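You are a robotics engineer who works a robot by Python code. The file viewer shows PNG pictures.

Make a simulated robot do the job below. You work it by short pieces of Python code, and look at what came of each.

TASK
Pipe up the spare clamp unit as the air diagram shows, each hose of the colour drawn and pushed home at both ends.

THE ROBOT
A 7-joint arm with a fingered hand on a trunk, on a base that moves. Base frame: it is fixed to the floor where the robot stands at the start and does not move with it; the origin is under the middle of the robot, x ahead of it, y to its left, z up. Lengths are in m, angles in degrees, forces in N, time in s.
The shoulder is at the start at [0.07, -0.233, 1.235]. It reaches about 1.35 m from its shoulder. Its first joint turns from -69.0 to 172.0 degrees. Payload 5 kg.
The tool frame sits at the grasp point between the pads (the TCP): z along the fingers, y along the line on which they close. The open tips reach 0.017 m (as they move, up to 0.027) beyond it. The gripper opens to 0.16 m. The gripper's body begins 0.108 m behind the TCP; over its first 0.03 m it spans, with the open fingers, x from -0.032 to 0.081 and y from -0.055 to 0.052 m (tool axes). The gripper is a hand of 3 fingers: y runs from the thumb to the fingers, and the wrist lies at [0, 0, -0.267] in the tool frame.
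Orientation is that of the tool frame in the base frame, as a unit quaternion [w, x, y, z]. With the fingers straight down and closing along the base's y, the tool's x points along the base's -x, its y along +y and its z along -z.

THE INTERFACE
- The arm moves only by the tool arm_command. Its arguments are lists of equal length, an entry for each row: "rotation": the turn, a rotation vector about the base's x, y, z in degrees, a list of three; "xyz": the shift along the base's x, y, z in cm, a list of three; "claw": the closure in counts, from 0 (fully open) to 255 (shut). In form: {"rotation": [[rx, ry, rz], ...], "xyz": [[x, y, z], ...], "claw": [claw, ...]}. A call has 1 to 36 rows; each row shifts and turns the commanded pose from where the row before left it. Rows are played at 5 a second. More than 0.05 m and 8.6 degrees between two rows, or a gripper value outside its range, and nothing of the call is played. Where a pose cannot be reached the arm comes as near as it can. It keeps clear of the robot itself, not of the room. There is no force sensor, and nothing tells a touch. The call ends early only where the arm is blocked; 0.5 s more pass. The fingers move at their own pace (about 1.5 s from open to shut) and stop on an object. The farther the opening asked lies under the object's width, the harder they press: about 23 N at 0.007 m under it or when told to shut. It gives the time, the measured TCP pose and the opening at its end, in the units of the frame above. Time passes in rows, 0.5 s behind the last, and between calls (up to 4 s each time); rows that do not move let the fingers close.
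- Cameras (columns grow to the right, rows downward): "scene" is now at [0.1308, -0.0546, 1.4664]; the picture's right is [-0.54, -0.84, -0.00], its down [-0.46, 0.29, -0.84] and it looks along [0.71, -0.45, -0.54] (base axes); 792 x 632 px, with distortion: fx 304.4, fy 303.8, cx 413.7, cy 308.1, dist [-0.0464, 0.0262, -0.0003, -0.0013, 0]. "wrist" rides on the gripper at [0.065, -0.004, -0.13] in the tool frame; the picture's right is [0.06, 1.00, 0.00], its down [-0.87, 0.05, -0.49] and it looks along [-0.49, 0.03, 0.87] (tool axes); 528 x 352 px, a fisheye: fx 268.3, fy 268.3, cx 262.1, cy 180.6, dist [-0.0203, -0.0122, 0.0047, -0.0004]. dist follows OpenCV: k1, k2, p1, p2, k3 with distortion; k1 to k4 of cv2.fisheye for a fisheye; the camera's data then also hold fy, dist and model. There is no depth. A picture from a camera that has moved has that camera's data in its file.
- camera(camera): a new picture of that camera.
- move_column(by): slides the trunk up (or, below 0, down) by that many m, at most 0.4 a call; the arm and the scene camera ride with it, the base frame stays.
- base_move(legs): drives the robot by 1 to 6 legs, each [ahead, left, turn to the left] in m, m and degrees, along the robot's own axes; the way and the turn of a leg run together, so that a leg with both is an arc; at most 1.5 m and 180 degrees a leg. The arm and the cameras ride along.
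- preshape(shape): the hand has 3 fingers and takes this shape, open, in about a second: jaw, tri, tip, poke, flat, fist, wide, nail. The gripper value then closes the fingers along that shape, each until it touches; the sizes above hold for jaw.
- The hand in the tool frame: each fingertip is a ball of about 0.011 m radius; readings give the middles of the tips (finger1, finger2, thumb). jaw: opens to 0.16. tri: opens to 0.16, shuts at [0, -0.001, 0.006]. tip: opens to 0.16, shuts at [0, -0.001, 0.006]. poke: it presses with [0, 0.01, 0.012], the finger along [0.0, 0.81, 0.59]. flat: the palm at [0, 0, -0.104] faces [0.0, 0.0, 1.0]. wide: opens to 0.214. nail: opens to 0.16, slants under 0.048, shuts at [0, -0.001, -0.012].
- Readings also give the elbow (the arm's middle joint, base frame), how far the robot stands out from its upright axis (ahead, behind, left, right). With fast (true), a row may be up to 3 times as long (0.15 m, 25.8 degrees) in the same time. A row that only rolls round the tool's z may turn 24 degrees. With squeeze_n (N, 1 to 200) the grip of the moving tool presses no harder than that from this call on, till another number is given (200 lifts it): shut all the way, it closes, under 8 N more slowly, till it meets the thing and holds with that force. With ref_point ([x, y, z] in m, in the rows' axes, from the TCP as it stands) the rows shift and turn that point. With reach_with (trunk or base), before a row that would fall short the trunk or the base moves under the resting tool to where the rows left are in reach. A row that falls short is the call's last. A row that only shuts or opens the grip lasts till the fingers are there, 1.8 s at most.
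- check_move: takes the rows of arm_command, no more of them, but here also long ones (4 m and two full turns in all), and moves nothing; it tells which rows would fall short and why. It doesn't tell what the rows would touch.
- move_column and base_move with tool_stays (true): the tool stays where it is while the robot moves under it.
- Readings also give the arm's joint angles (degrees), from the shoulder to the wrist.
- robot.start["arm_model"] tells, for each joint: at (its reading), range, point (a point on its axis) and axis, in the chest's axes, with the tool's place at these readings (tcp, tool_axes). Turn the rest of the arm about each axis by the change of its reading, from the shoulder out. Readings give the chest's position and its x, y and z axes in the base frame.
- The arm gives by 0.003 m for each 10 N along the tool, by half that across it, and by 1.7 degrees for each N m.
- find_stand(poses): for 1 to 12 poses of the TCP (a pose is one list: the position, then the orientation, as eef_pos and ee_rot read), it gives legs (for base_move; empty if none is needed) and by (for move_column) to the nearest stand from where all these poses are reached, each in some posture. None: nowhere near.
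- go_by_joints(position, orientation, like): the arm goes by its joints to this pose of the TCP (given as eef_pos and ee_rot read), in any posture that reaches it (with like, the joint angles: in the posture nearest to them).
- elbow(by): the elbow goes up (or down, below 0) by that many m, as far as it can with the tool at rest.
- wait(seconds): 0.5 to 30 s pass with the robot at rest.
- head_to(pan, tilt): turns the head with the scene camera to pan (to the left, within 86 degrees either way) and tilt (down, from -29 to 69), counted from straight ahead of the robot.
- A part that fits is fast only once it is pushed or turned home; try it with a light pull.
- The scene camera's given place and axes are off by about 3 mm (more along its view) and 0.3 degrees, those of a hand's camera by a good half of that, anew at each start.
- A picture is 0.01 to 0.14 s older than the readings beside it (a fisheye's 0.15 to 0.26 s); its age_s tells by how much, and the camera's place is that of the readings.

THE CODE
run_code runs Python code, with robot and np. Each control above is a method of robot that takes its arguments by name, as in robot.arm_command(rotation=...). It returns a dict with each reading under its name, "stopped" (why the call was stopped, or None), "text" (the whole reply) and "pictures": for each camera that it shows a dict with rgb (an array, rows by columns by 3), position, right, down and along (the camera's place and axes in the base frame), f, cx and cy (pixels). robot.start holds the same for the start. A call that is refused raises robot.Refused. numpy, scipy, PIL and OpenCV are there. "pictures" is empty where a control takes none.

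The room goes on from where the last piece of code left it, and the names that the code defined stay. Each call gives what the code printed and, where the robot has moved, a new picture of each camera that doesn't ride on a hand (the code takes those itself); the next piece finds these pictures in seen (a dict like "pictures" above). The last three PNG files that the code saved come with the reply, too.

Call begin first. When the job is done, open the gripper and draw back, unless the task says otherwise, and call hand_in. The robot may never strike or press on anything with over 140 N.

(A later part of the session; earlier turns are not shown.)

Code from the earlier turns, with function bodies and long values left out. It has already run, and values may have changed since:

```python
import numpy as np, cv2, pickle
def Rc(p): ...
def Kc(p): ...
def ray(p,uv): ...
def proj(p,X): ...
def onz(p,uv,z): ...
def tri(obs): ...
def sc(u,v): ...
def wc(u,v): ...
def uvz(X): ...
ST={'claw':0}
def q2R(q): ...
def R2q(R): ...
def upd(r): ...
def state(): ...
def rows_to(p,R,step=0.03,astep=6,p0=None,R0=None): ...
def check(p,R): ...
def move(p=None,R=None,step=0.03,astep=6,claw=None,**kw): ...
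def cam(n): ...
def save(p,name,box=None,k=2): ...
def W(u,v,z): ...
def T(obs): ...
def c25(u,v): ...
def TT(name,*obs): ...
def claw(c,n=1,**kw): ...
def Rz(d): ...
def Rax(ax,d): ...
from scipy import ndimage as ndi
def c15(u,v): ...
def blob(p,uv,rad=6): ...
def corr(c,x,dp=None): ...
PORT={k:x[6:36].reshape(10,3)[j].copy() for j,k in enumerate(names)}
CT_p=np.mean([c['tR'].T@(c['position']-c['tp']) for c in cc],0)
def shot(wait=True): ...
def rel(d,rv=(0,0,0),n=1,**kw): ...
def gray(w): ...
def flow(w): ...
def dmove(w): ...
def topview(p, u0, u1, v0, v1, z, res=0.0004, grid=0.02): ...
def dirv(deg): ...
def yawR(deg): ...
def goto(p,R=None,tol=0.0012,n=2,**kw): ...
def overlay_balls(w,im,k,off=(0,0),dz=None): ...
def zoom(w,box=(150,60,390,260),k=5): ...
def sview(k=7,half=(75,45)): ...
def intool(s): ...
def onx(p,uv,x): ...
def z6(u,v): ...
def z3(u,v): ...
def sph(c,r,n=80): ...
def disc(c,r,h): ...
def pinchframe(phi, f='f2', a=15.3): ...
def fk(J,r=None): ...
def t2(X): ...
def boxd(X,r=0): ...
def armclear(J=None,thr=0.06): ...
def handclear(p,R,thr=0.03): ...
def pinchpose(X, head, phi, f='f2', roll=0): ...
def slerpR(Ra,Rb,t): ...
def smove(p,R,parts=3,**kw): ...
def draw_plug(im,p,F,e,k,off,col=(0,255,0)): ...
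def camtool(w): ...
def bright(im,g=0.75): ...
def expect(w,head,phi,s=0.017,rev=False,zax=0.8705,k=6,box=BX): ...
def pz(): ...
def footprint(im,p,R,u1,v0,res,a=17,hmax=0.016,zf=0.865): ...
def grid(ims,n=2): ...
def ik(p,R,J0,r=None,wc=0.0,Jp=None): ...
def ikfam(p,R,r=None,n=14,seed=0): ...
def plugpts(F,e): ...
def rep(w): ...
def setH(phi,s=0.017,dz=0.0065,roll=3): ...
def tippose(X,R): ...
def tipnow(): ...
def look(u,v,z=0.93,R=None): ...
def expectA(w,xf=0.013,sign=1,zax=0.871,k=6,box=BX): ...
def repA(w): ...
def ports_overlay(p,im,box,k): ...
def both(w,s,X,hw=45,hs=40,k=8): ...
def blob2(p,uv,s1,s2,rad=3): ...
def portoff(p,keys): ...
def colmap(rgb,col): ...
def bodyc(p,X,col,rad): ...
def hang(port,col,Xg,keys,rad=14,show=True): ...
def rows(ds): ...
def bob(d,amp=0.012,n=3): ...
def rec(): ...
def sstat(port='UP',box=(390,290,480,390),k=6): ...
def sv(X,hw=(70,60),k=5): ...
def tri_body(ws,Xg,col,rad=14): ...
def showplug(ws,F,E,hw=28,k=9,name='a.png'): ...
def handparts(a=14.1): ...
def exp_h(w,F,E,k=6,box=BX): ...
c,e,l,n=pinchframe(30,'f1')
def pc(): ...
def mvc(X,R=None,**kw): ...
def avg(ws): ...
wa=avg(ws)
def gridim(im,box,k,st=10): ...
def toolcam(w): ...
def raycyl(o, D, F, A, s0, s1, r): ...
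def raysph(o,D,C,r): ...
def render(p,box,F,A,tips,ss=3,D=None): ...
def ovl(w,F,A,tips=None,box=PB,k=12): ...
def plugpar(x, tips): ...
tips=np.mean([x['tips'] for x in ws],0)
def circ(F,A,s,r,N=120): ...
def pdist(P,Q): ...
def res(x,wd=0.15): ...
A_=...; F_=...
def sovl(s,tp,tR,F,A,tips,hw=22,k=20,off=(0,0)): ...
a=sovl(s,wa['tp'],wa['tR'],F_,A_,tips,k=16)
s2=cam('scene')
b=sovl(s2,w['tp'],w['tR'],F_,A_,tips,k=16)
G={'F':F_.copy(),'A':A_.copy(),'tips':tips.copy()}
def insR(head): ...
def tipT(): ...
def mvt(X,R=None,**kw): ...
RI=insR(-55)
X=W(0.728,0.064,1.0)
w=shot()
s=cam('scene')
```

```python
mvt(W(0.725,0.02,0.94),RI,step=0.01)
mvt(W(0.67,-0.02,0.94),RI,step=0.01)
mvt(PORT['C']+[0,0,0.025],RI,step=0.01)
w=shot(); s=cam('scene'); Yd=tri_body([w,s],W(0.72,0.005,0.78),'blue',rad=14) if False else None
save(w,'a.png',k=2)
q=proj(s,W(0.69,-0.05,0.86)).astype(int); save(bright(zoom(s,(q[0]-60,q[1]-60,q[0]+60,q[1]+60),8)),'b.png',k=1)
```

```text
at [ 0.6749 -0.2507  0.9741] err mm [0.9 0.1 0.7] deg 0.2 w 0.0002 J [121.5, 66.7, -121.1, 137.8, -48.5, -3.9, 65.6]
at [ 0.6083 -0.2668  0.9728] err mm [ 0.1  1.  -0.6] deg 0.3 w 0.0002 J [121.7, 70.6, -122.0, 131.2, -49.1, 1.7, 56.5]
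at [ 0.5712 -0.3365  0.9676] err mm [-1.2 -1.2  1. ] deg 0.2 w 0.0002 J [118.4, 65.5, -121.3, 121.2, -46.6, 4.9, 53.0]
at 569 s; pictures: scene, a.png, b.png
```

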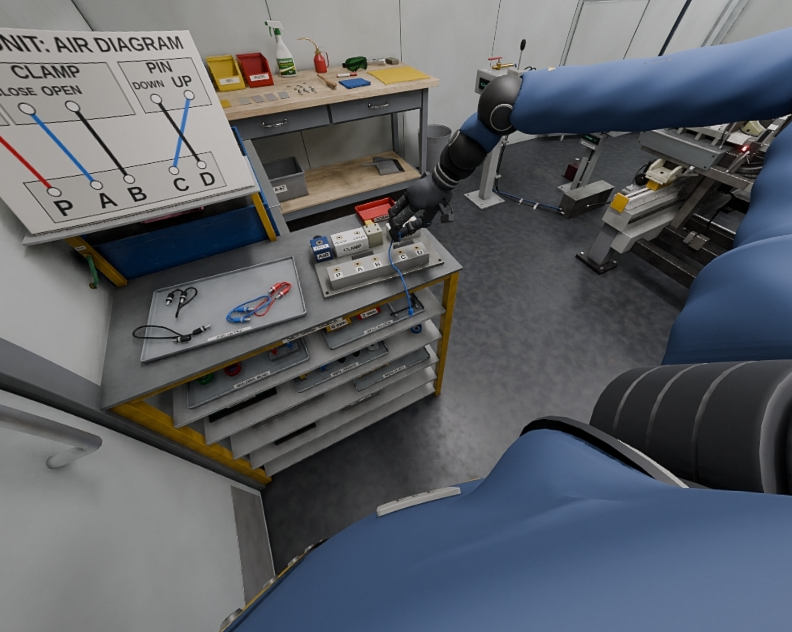

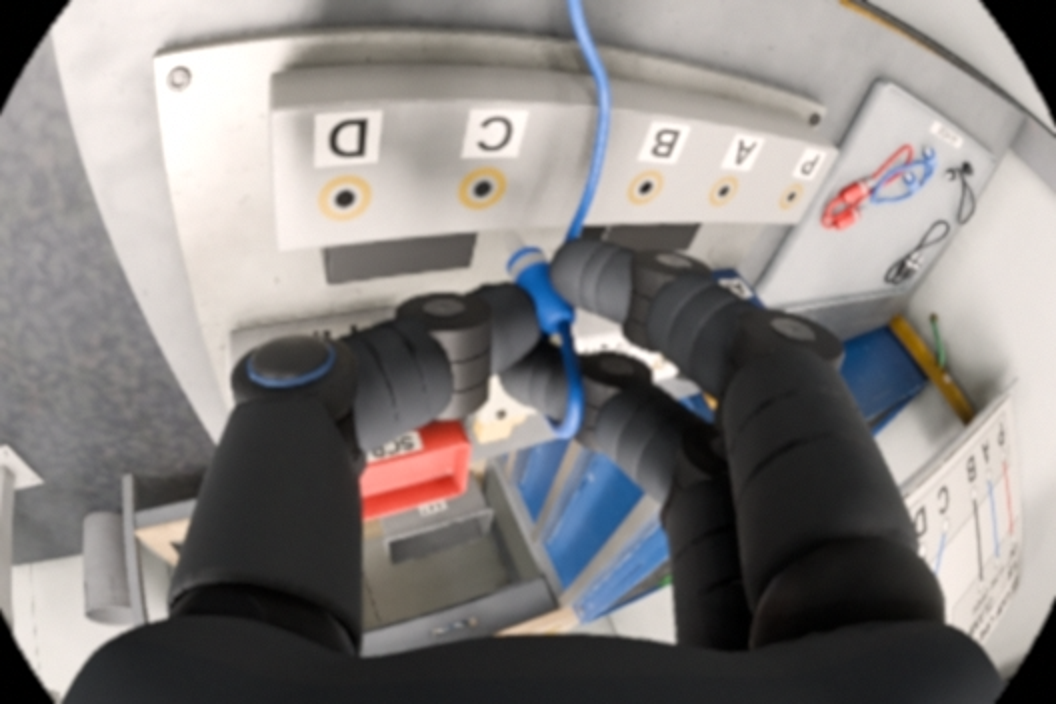

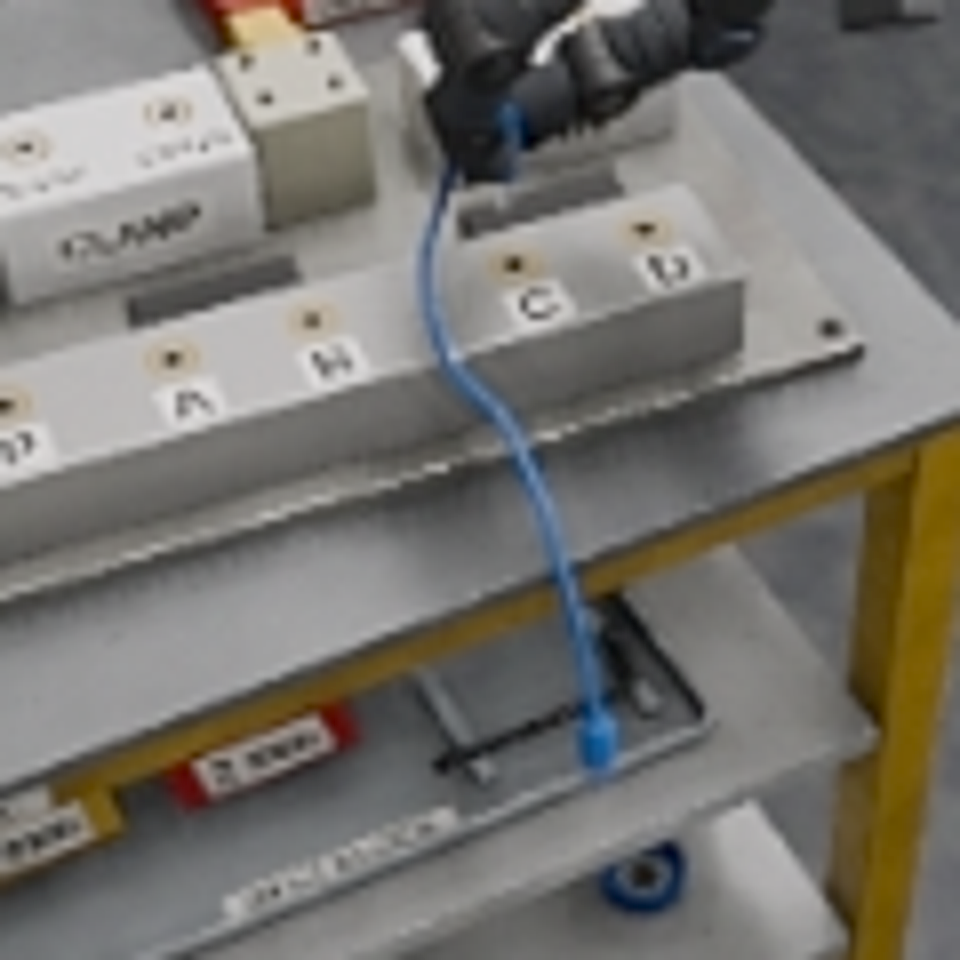

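```python
def holec(w,X,rad=7):
    q=proj(w,X); x,y=int(round(q[0])),int(round(q[1])); g=w['rgb'].astype(float).mean(2)
    if x<rad+2 or y<rad+2 or x>g.shape[1]-rad-2 or y>g.shape[0]-rad-2: return None
    sub=ndi.gaussian_filter(g,0.7)[y-rad:y+rad+1,x-rad:x+rad+1]; mn=sub.min(); bg=np.percentile(sub,70)
    if bg-mn<40: return None
    th=(mn+bg)/2; lab,_=ndi.label(sub<th); j,i=np.unravel_index(sub.argmin(),sub.shape); m=(lab==lab[j,i])
    if m[0].any() or m[-1].any() or m[:,0].any() or m[:,-1].any(): return None
    cy,cx=ndi.center_of_mass(m*(th-sub)); return np.array([cx+x-rad,cy+y-rad])
def servo(port,keys,show=True,name='a.png'):
    w=shot(); tp,tR=camtool(w); T=tp+tR@tipT(); out={}
    for k in keys:
        q=holec(w,PORT[k])
        if q is not None: out[k]=onz(w,q,PORT[k][2])-PORT[k]
    print('port offs mm',{k:(uvz(v)[:2]*1000).round(1) for k,v in out.items()},'tip-port',(uvz(T-PORT[port])*1000).round(1),'axis',uvz(tR@G['A']).round(3))
    if show:
        box=(215,80,315,185); im=ovl(w,G['F'],G['A'],G['tips'],box=box,k=9); 
        save(np.hstack([bright(zoom(w,box,9)),im]),name,k=1)
    return w,T,out
w,T,o=servo('C',['C','D','B','A'],show=False)
mvt(PORT['C']+[0,0,0.009],RI,step=0.006)
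w,T,o=servo('C',['C','D','B','A'])
```

```text
port offs mm {'C': array([ 0.6, -0.2]), 'D': array([ 0.5, -0.1]), 'B': array([ 1. , -0.4]), 'A': array([ 1.2, -0.5])} tip-port [ 0.1 -1.1 26.8] axis [-0.     0.003 -1.   ]
at [ 0.5722 -0.3358  0.9501] err mm [-0.2 -0.5 -0.5] deg 0.2 w 0.0002 J [118.6, 65.3, -123.4, 121.3, -44.8, 4.0, 52.7]
port offs mm {'C': array([ 1.7, -1.8]), 'B': array([ 2.1, -1.7]), 'A': array([ 2.6, -1.7])} tip-port [ 1.4 -1.1  9.2] axis [ 0.     0.002 -1.   ]
at 571 s; pictures: scene, a.png
```

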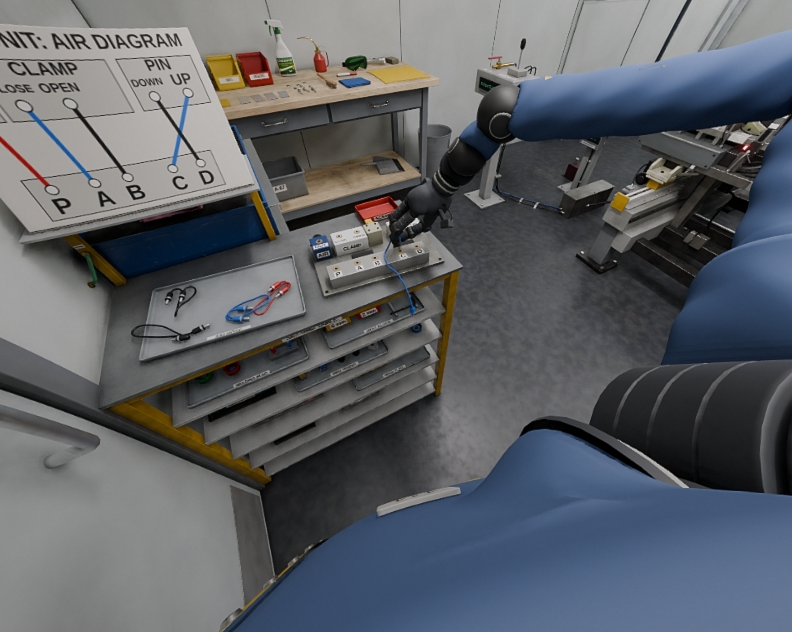

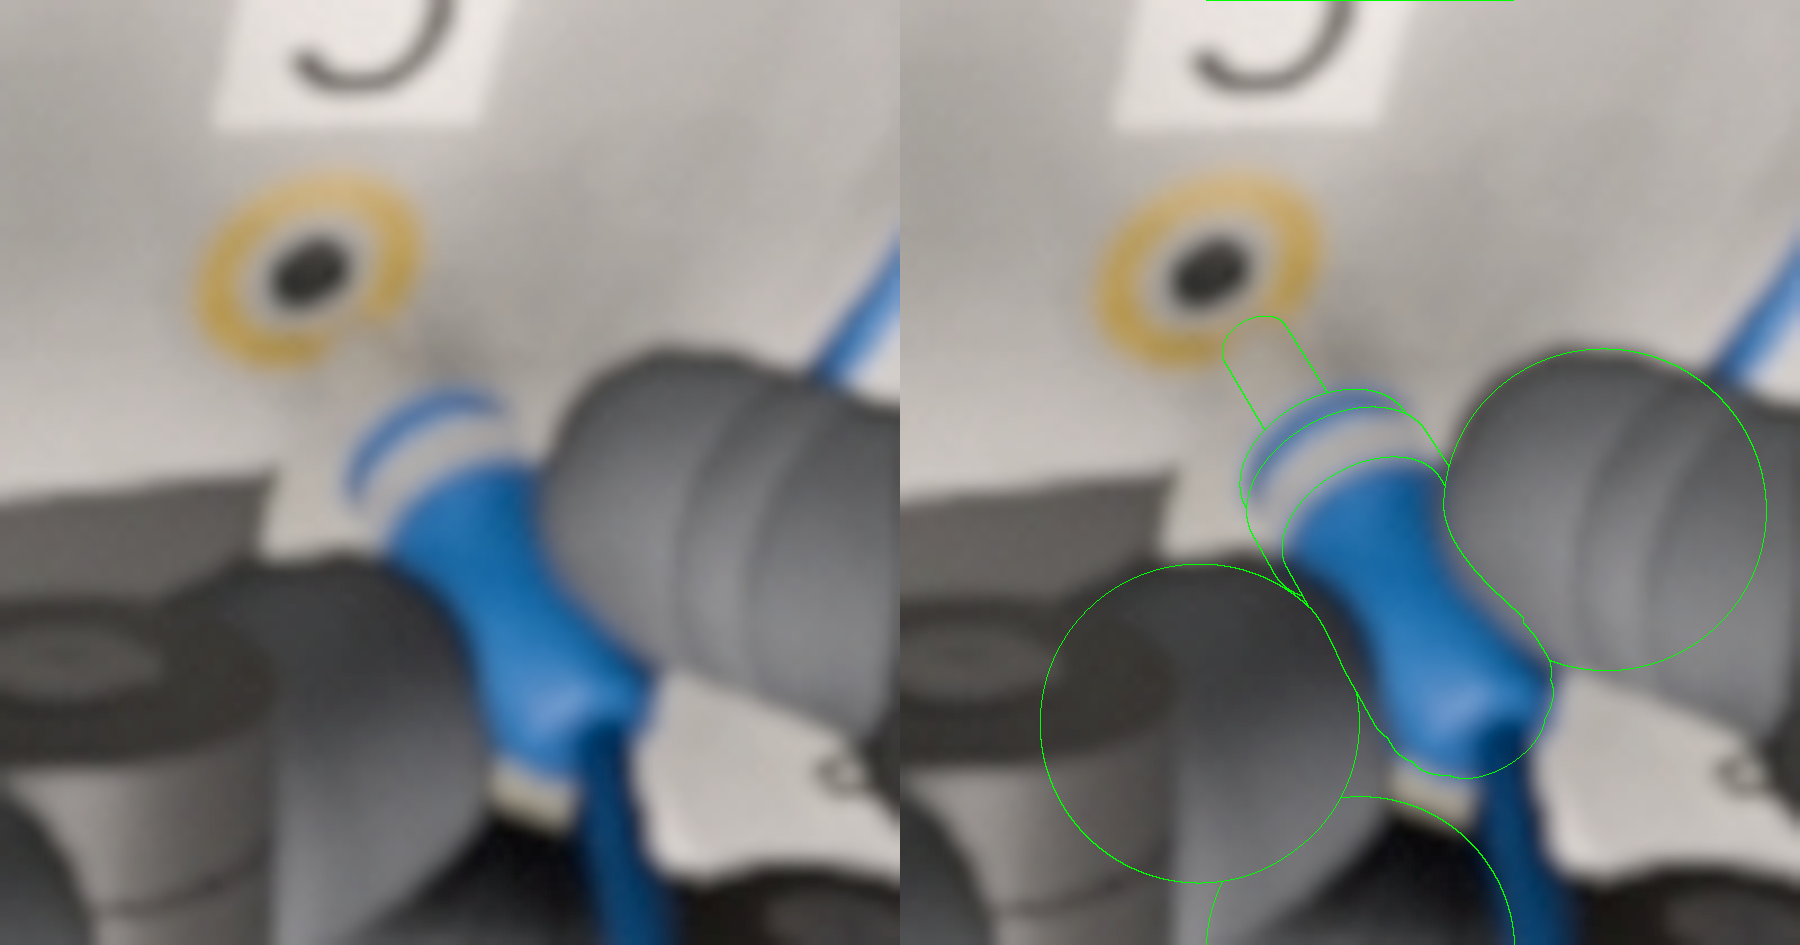

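```python
IB=(220,85,305,175)
def stage(port,keys,k=7):
    w,T,o=servo(port,keys,show=False); return bright(zoom(w,IB,k)),ovl(w,G['F'],G['A'],G['tips'],box=IB,k=k),w
ims=[]
for dz in (-0.006,-0.004,-0.003):
    rel([0,0,dz],n=2); a,b,w=stage('C',['B','A','D']); ims.append(np.vstack([a,b]))
save(np.hstack(ims),'a.png',k=1)
```

```text
port offs mm {'B': array([-0.4, -0.3]), 'A': array([-0.6, -0. ]), 'D': array([ 0.3, -0.2])} tip-port [ 0.5 -0.3  3. ] axis [-0.001  0.004 -1.   ]
port offs mm {'B': array([ 0.1, -0.1]), 'A': array([0.4, 0. ]), 'D': array([0.2, 0.1])} tip-port [0.2 0.9 1.7] axis [ 0.001  0.002 -1.   ]
port offs mm {'B': array([-1.2,  0.4]), 'A': array([-1.1,  0.5]), 'D': array([-0.9,  0.6])} tip-port [-0.3  0.3  0.7] axis [ 0.003  0.002 -1.   ]
at 575 s; pictures: scene, a.png
```

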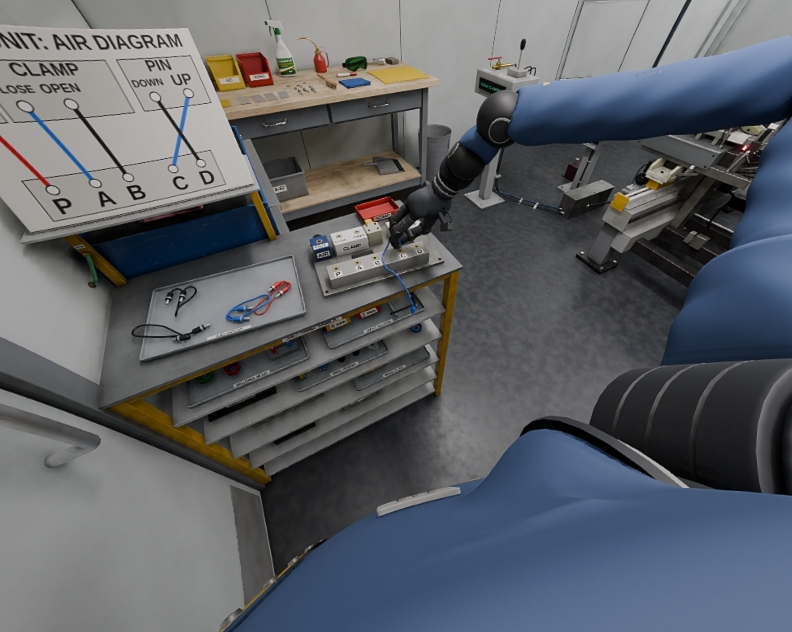

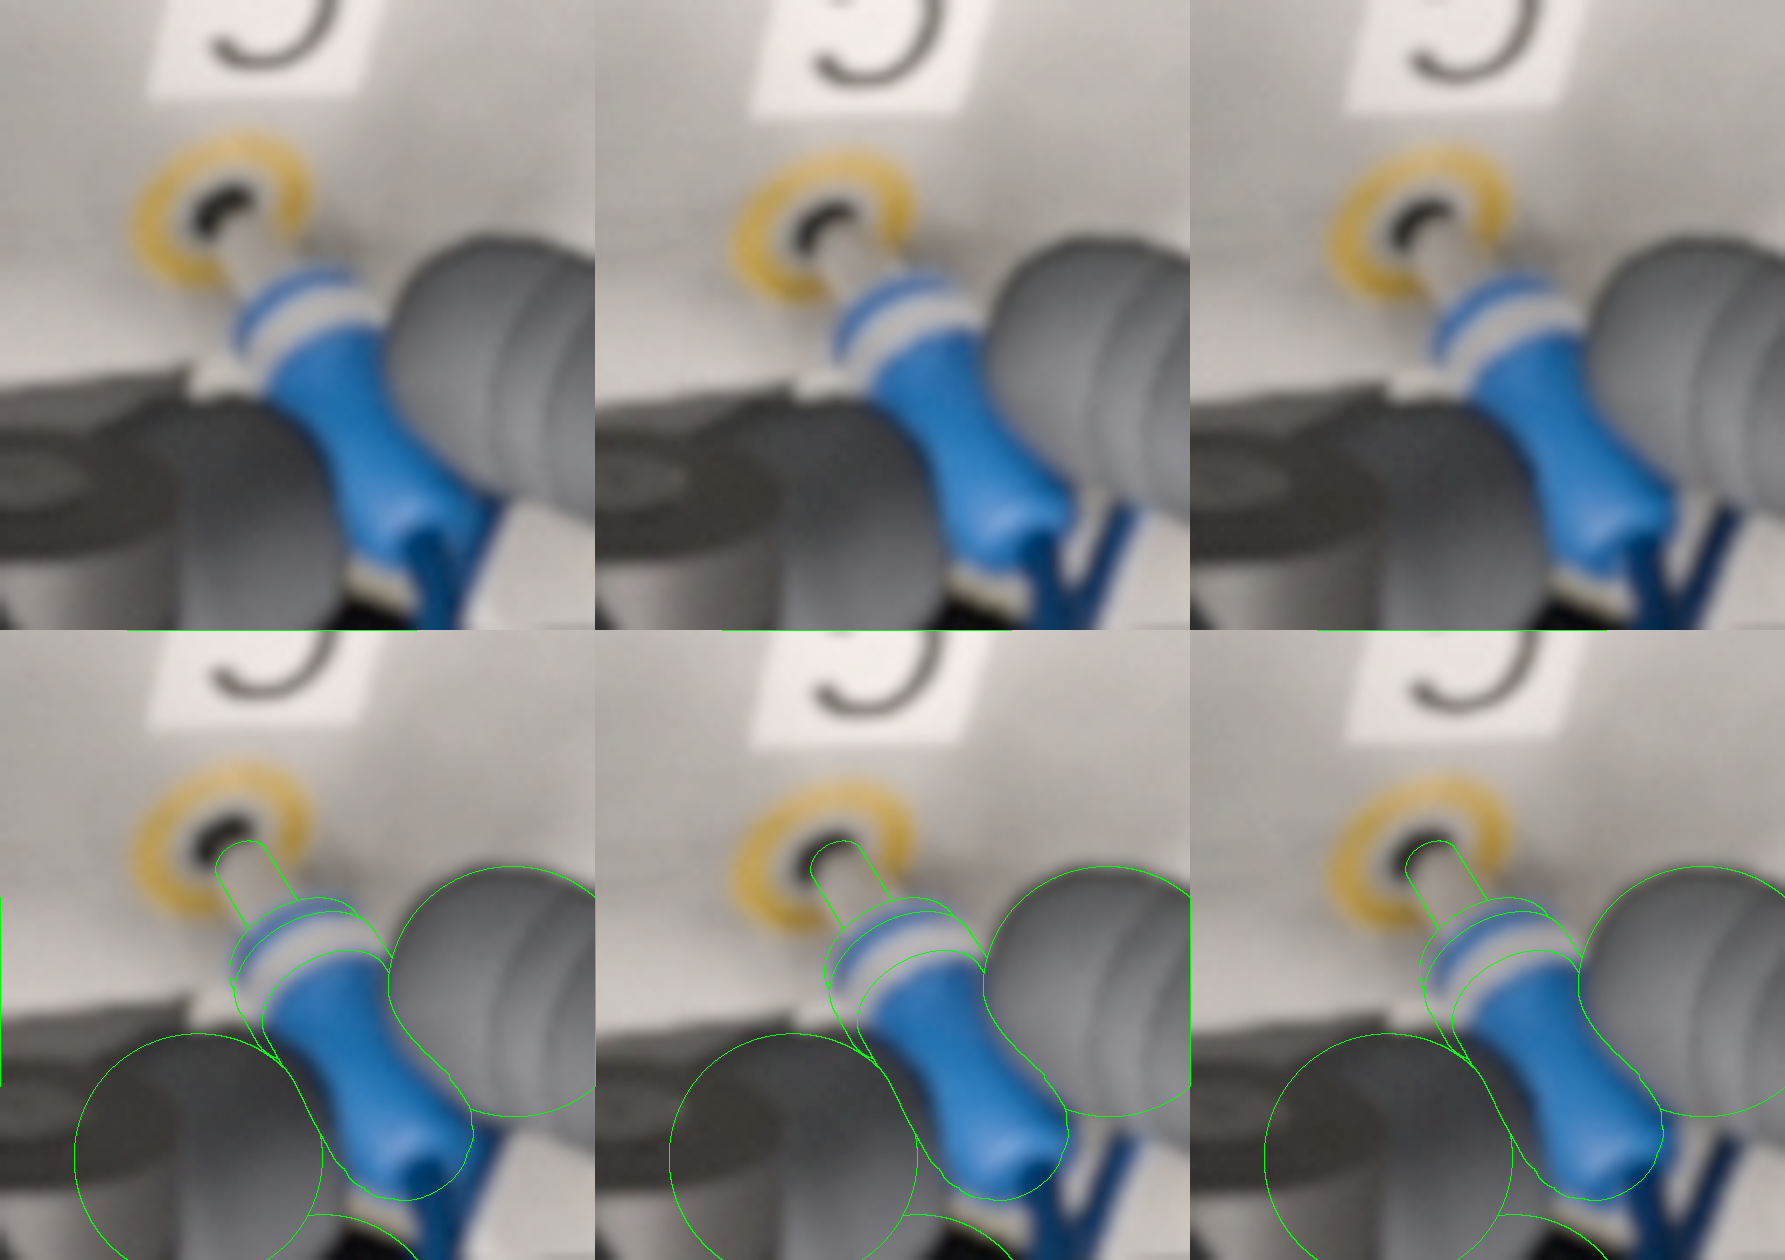

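```python
rel([0,0,0.008],n=2)
d=G['F']-CT_p; d/=np.linalg.norm(d); print(uvz(ST['R']@d))
G['F']=G['F']+d*0.0022-G['A']*0.0005
w,T,o=servo('C',['C','B','A','D'])
```

```text
[ 0.4298 -0.6085 -0.6671]
port offs mm {'C': array([ 0.7, -0.3]), 'B': array([ 1. , -0.5]), 'A': array([ 1. , -0.5]), 'D': array([ 1.1, -0.3])} tip-port [ 1.7 -1.5  2.9] axis [ 0.     0.004 -1.   ]
at 576 s; pictures: scene, a.png
```

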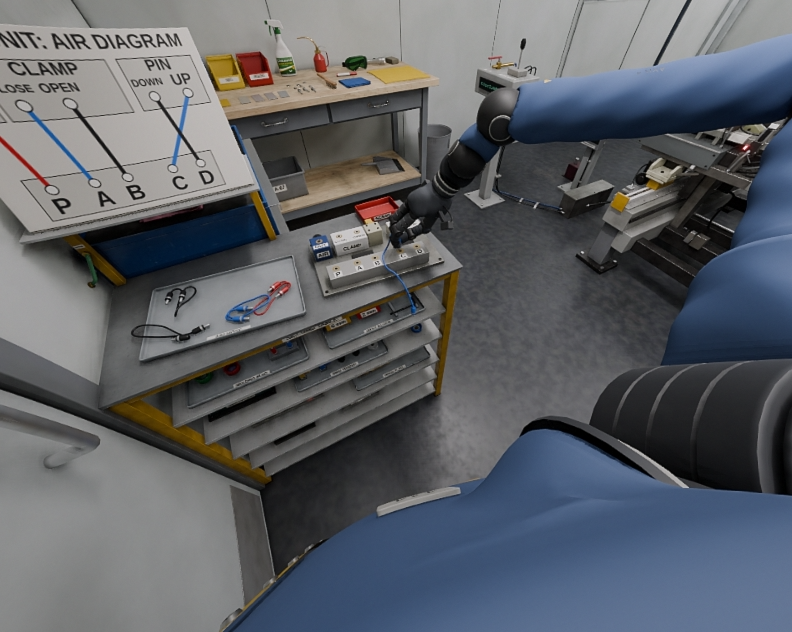

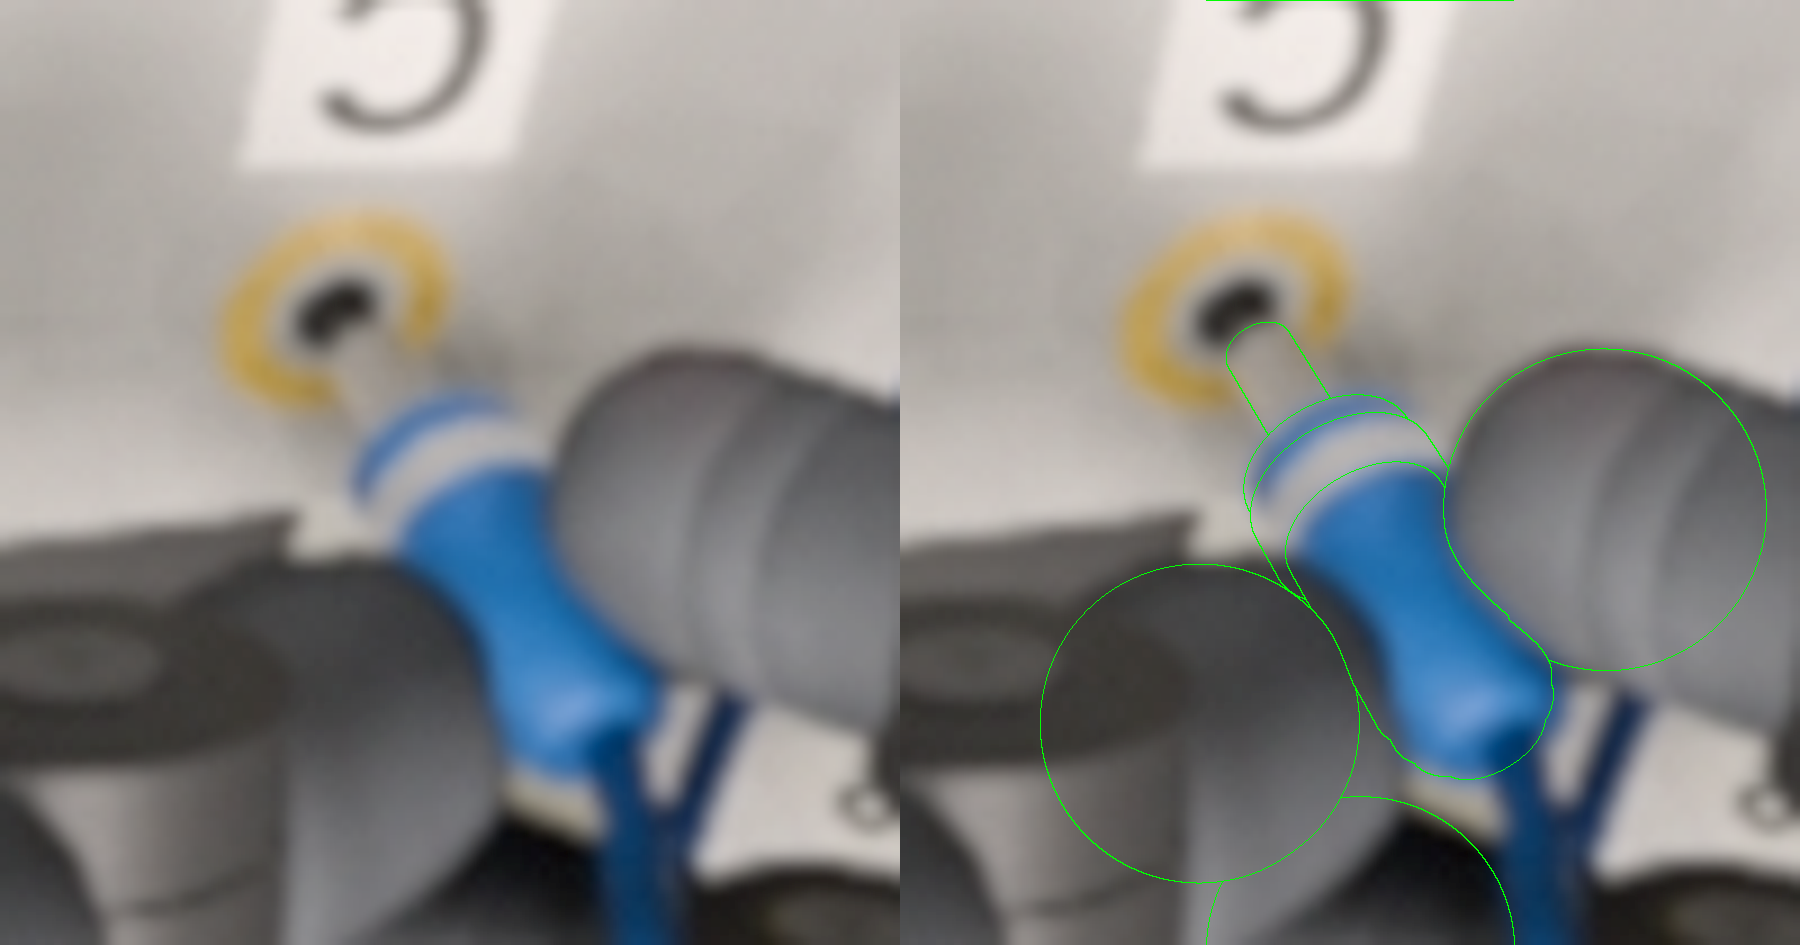

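```python
G['F']=G['F']+l*0.0005
rel(W(-0.0014,0.0012,0),n=1)
a,b,w=stage('C',['B','A','D']); ims=[np.vstack([a,b])]
for dz in (-0.003,-0.003):
    rel([0,0,dz],n=2); a,b,w=stage('C',['B','A','D']); ims.append(np.vstack([a,b]))
save(np.hstack(ims),'a.png',k=1)
```

```text
port offs mm {'B': array([ 1.8, -1.6]), 'A': array([ 2.2, -1.4]), 'D': array([ 0.7, -1.3])} tip-port [ 0.5 -0.1  3.6] axis [-0.001  0.002 -1.   ]
port offs mm {'B': array([ 2. , -0.1]), 'A': array([ 2.6, -0.1]), 'D': array([1.2, 0.3])} tip-port [1.8 1.1 0.7] axis [ 0.     0.003 -1.   ]
port offs mm {'B': array([ 0.9, -0.3]), 'A': array([ 1.4, -0.3]), 'D': array([ 0.3, -0. ])} tip-port [ 0.7  1.6 -2.4] axis [-0.     0.001 -1.   ]
at 581 s; pictures: scene, a.png
```

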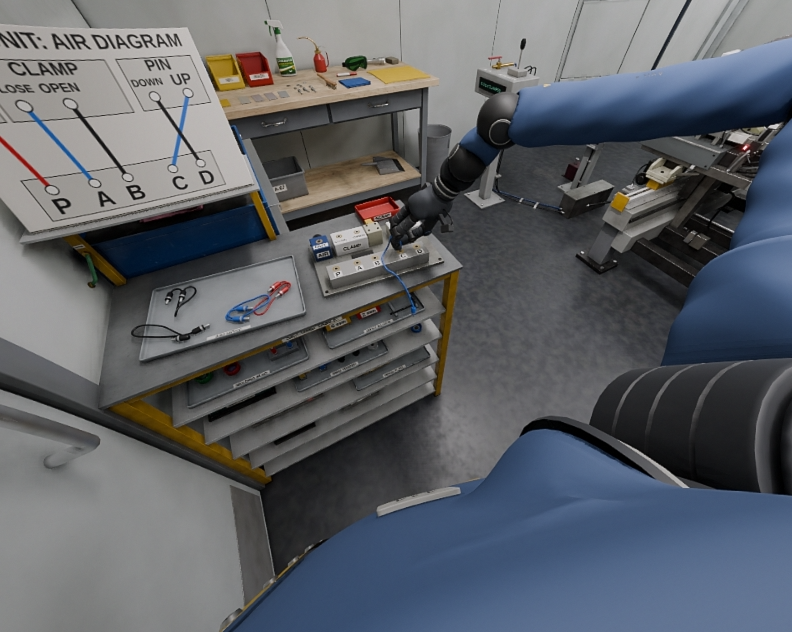

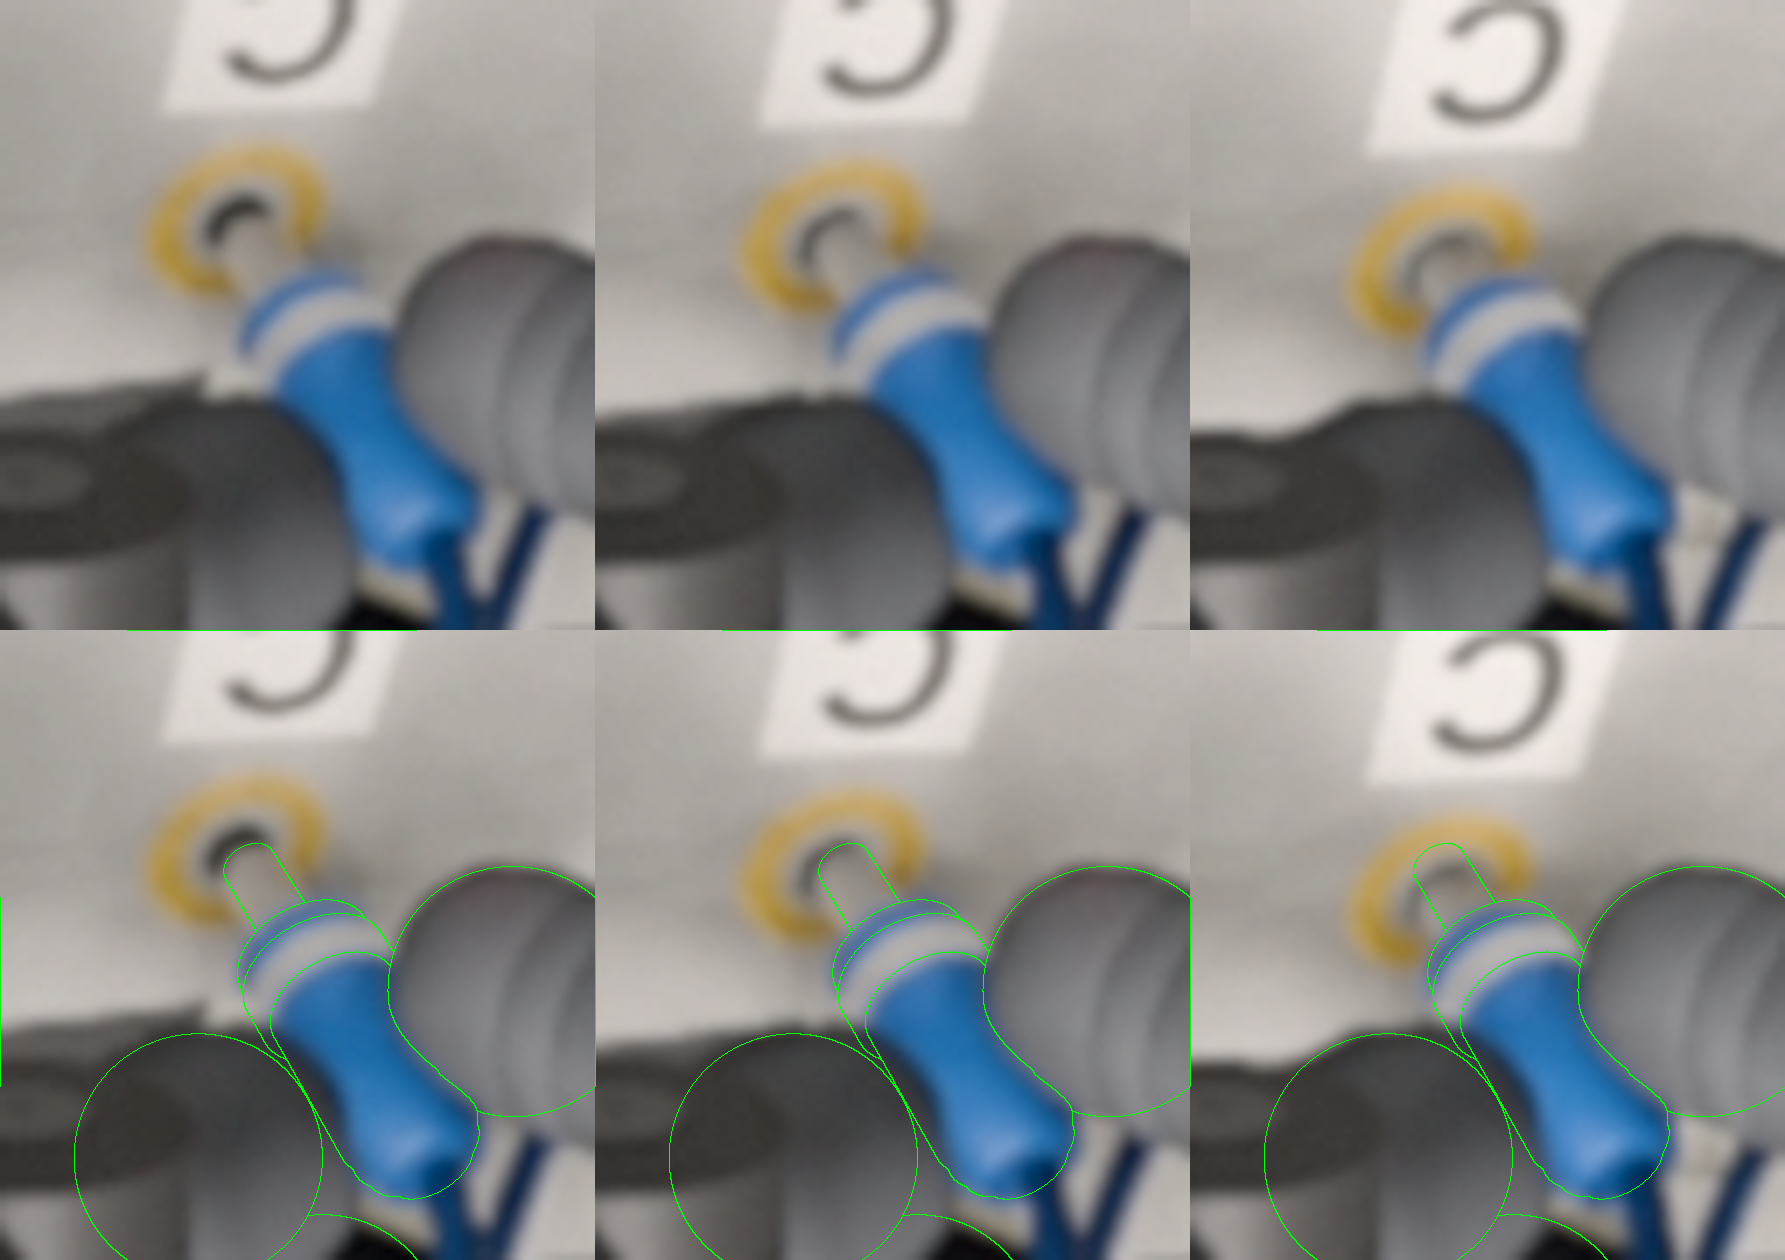

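```python
ims=[]
for dz in (-0.004,-0.004,-0.004):
    rel([0,0,dz],n=2); a,b,w=stage('C',['B','A','D']); ims.append(np.vstack([a,b])); print(ST['r']['fingertips'])
save(np.hstack(ims),'a.png',k=1)
```

```text
port offs mm {'B': array([ 0.7, -0.3]), 'A': array([ 0.8, -0.2]), 'D': array([ 0.6, -0.1])} tip-port [ 0.3  0.7 -5.5] axis [ 0.001  0.003 -1.   ]
[[0.0147, 0.0163, 0.0086], [-0.0147, 0.0016, 0.0033], [0.0003, -0.0072, 0.0027]]
port offs mm {'B': array([ 0.1, -0.7]), 'A': array([ 0.4, -0.8]), 'D': array([-0.1, -0.3])} tip-port [-0.2 -0.  -6.9] axis [ 0.004  0.003 -1.   ]
[[0.0147, 0.0163, 0.0086], [-0.0147, 0.0016, 0.0033], [0.0003, -0.0072, 0.0027]]
port offs mm {'B': array([-0.5, -0.5]), 'A': array([-0.3, -0.6]), 'D': array([-0.5, -0.3])} tip-port [-1.1  0.4 -9.5] axis [ 0.004  0.002 -1.   ]
[[0.0147, 0.0163, 0.0086], [-0.0148, 0.0031, 0.0028], [0.0003, -0.0072, 0.0027]]
at 585 s; pictures: scene, a.png
```

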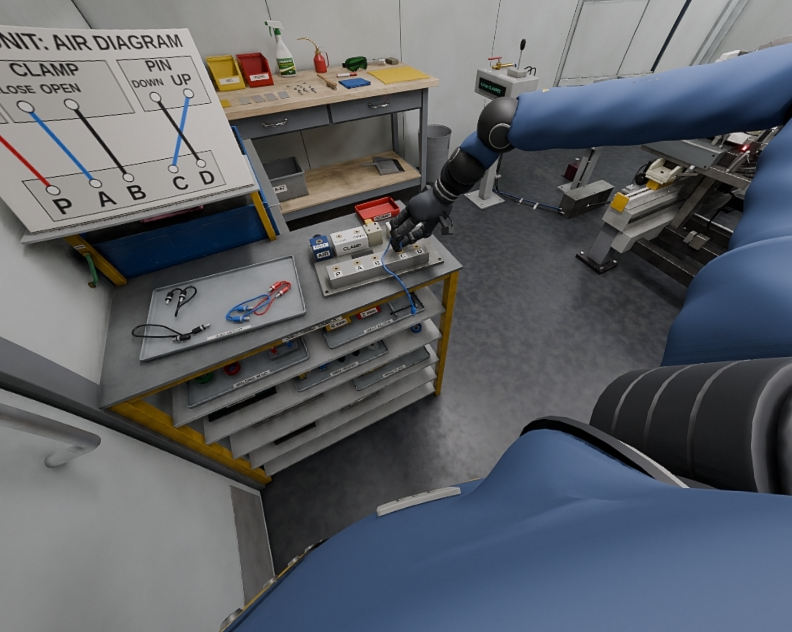

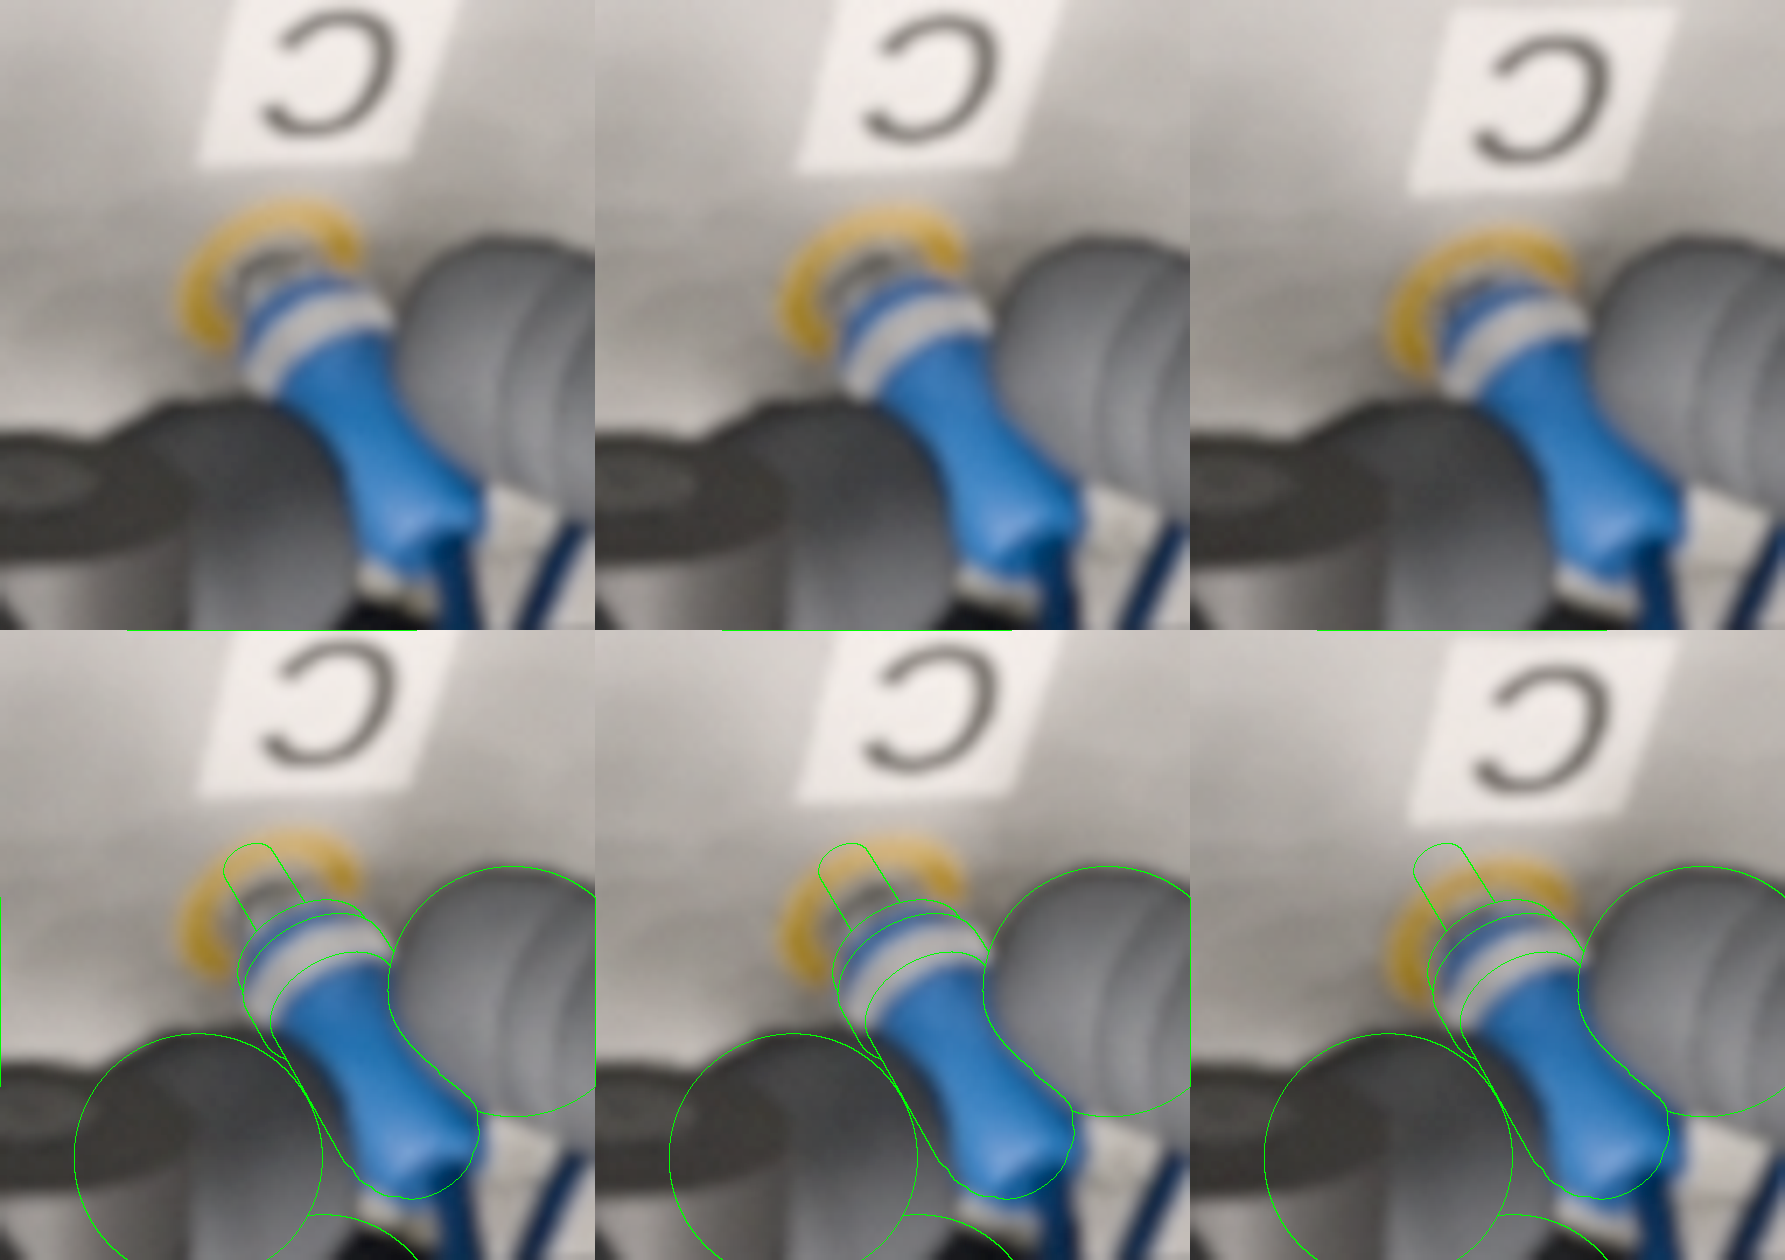

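```python
ims=[]
for dz in (-0.003,-0.003,-0.003):
    rel([0,0,dz],n=2); a,b,w=stage('C',['B','A','D']); ims.append(np.vstack([a,b])); print(ST['r']['fingertips'])
save(np.hstack(ims),'a.png',k=1)
```

```text
port offs mm {'A': array([ 2.3, -1.6]), 'D': array([ 0.7, -0.9])} tip-port [ -0.2   0.9 -12.5] axis [ 0.004  0.003 -1.   ]
[[0.0147, 0.0163, 0.0086], [-0.0148, 0.0031, 0.0028], [0.0003, -0.0072, 0.0027]]
port offs mm {'A': array([ 2.4, -2.4])} tip-port [ -0.4  -0.5 -13.3] axis [ 0.005  0.003 -1.   ]
[[0.0147, 0.0163, 0.0086], [-0.0148, 0.0031, 0.0028], [0.0003, -0.0072, 0.0027]]
port offs mm {'A': array([-0.2,  0.1]), 'D': array([0.3, 0.4])} tip-port [ -0.8   0.8 -15.9] axis [ 0.006  0.    -1.   ]
[[0.0149, 0.0166, 0.0082], [-0.0148, 0.0031, 0.0028], [0.0003, -0.0061, 0.0018]]
at 588 s; pictures: scene, a.png
```

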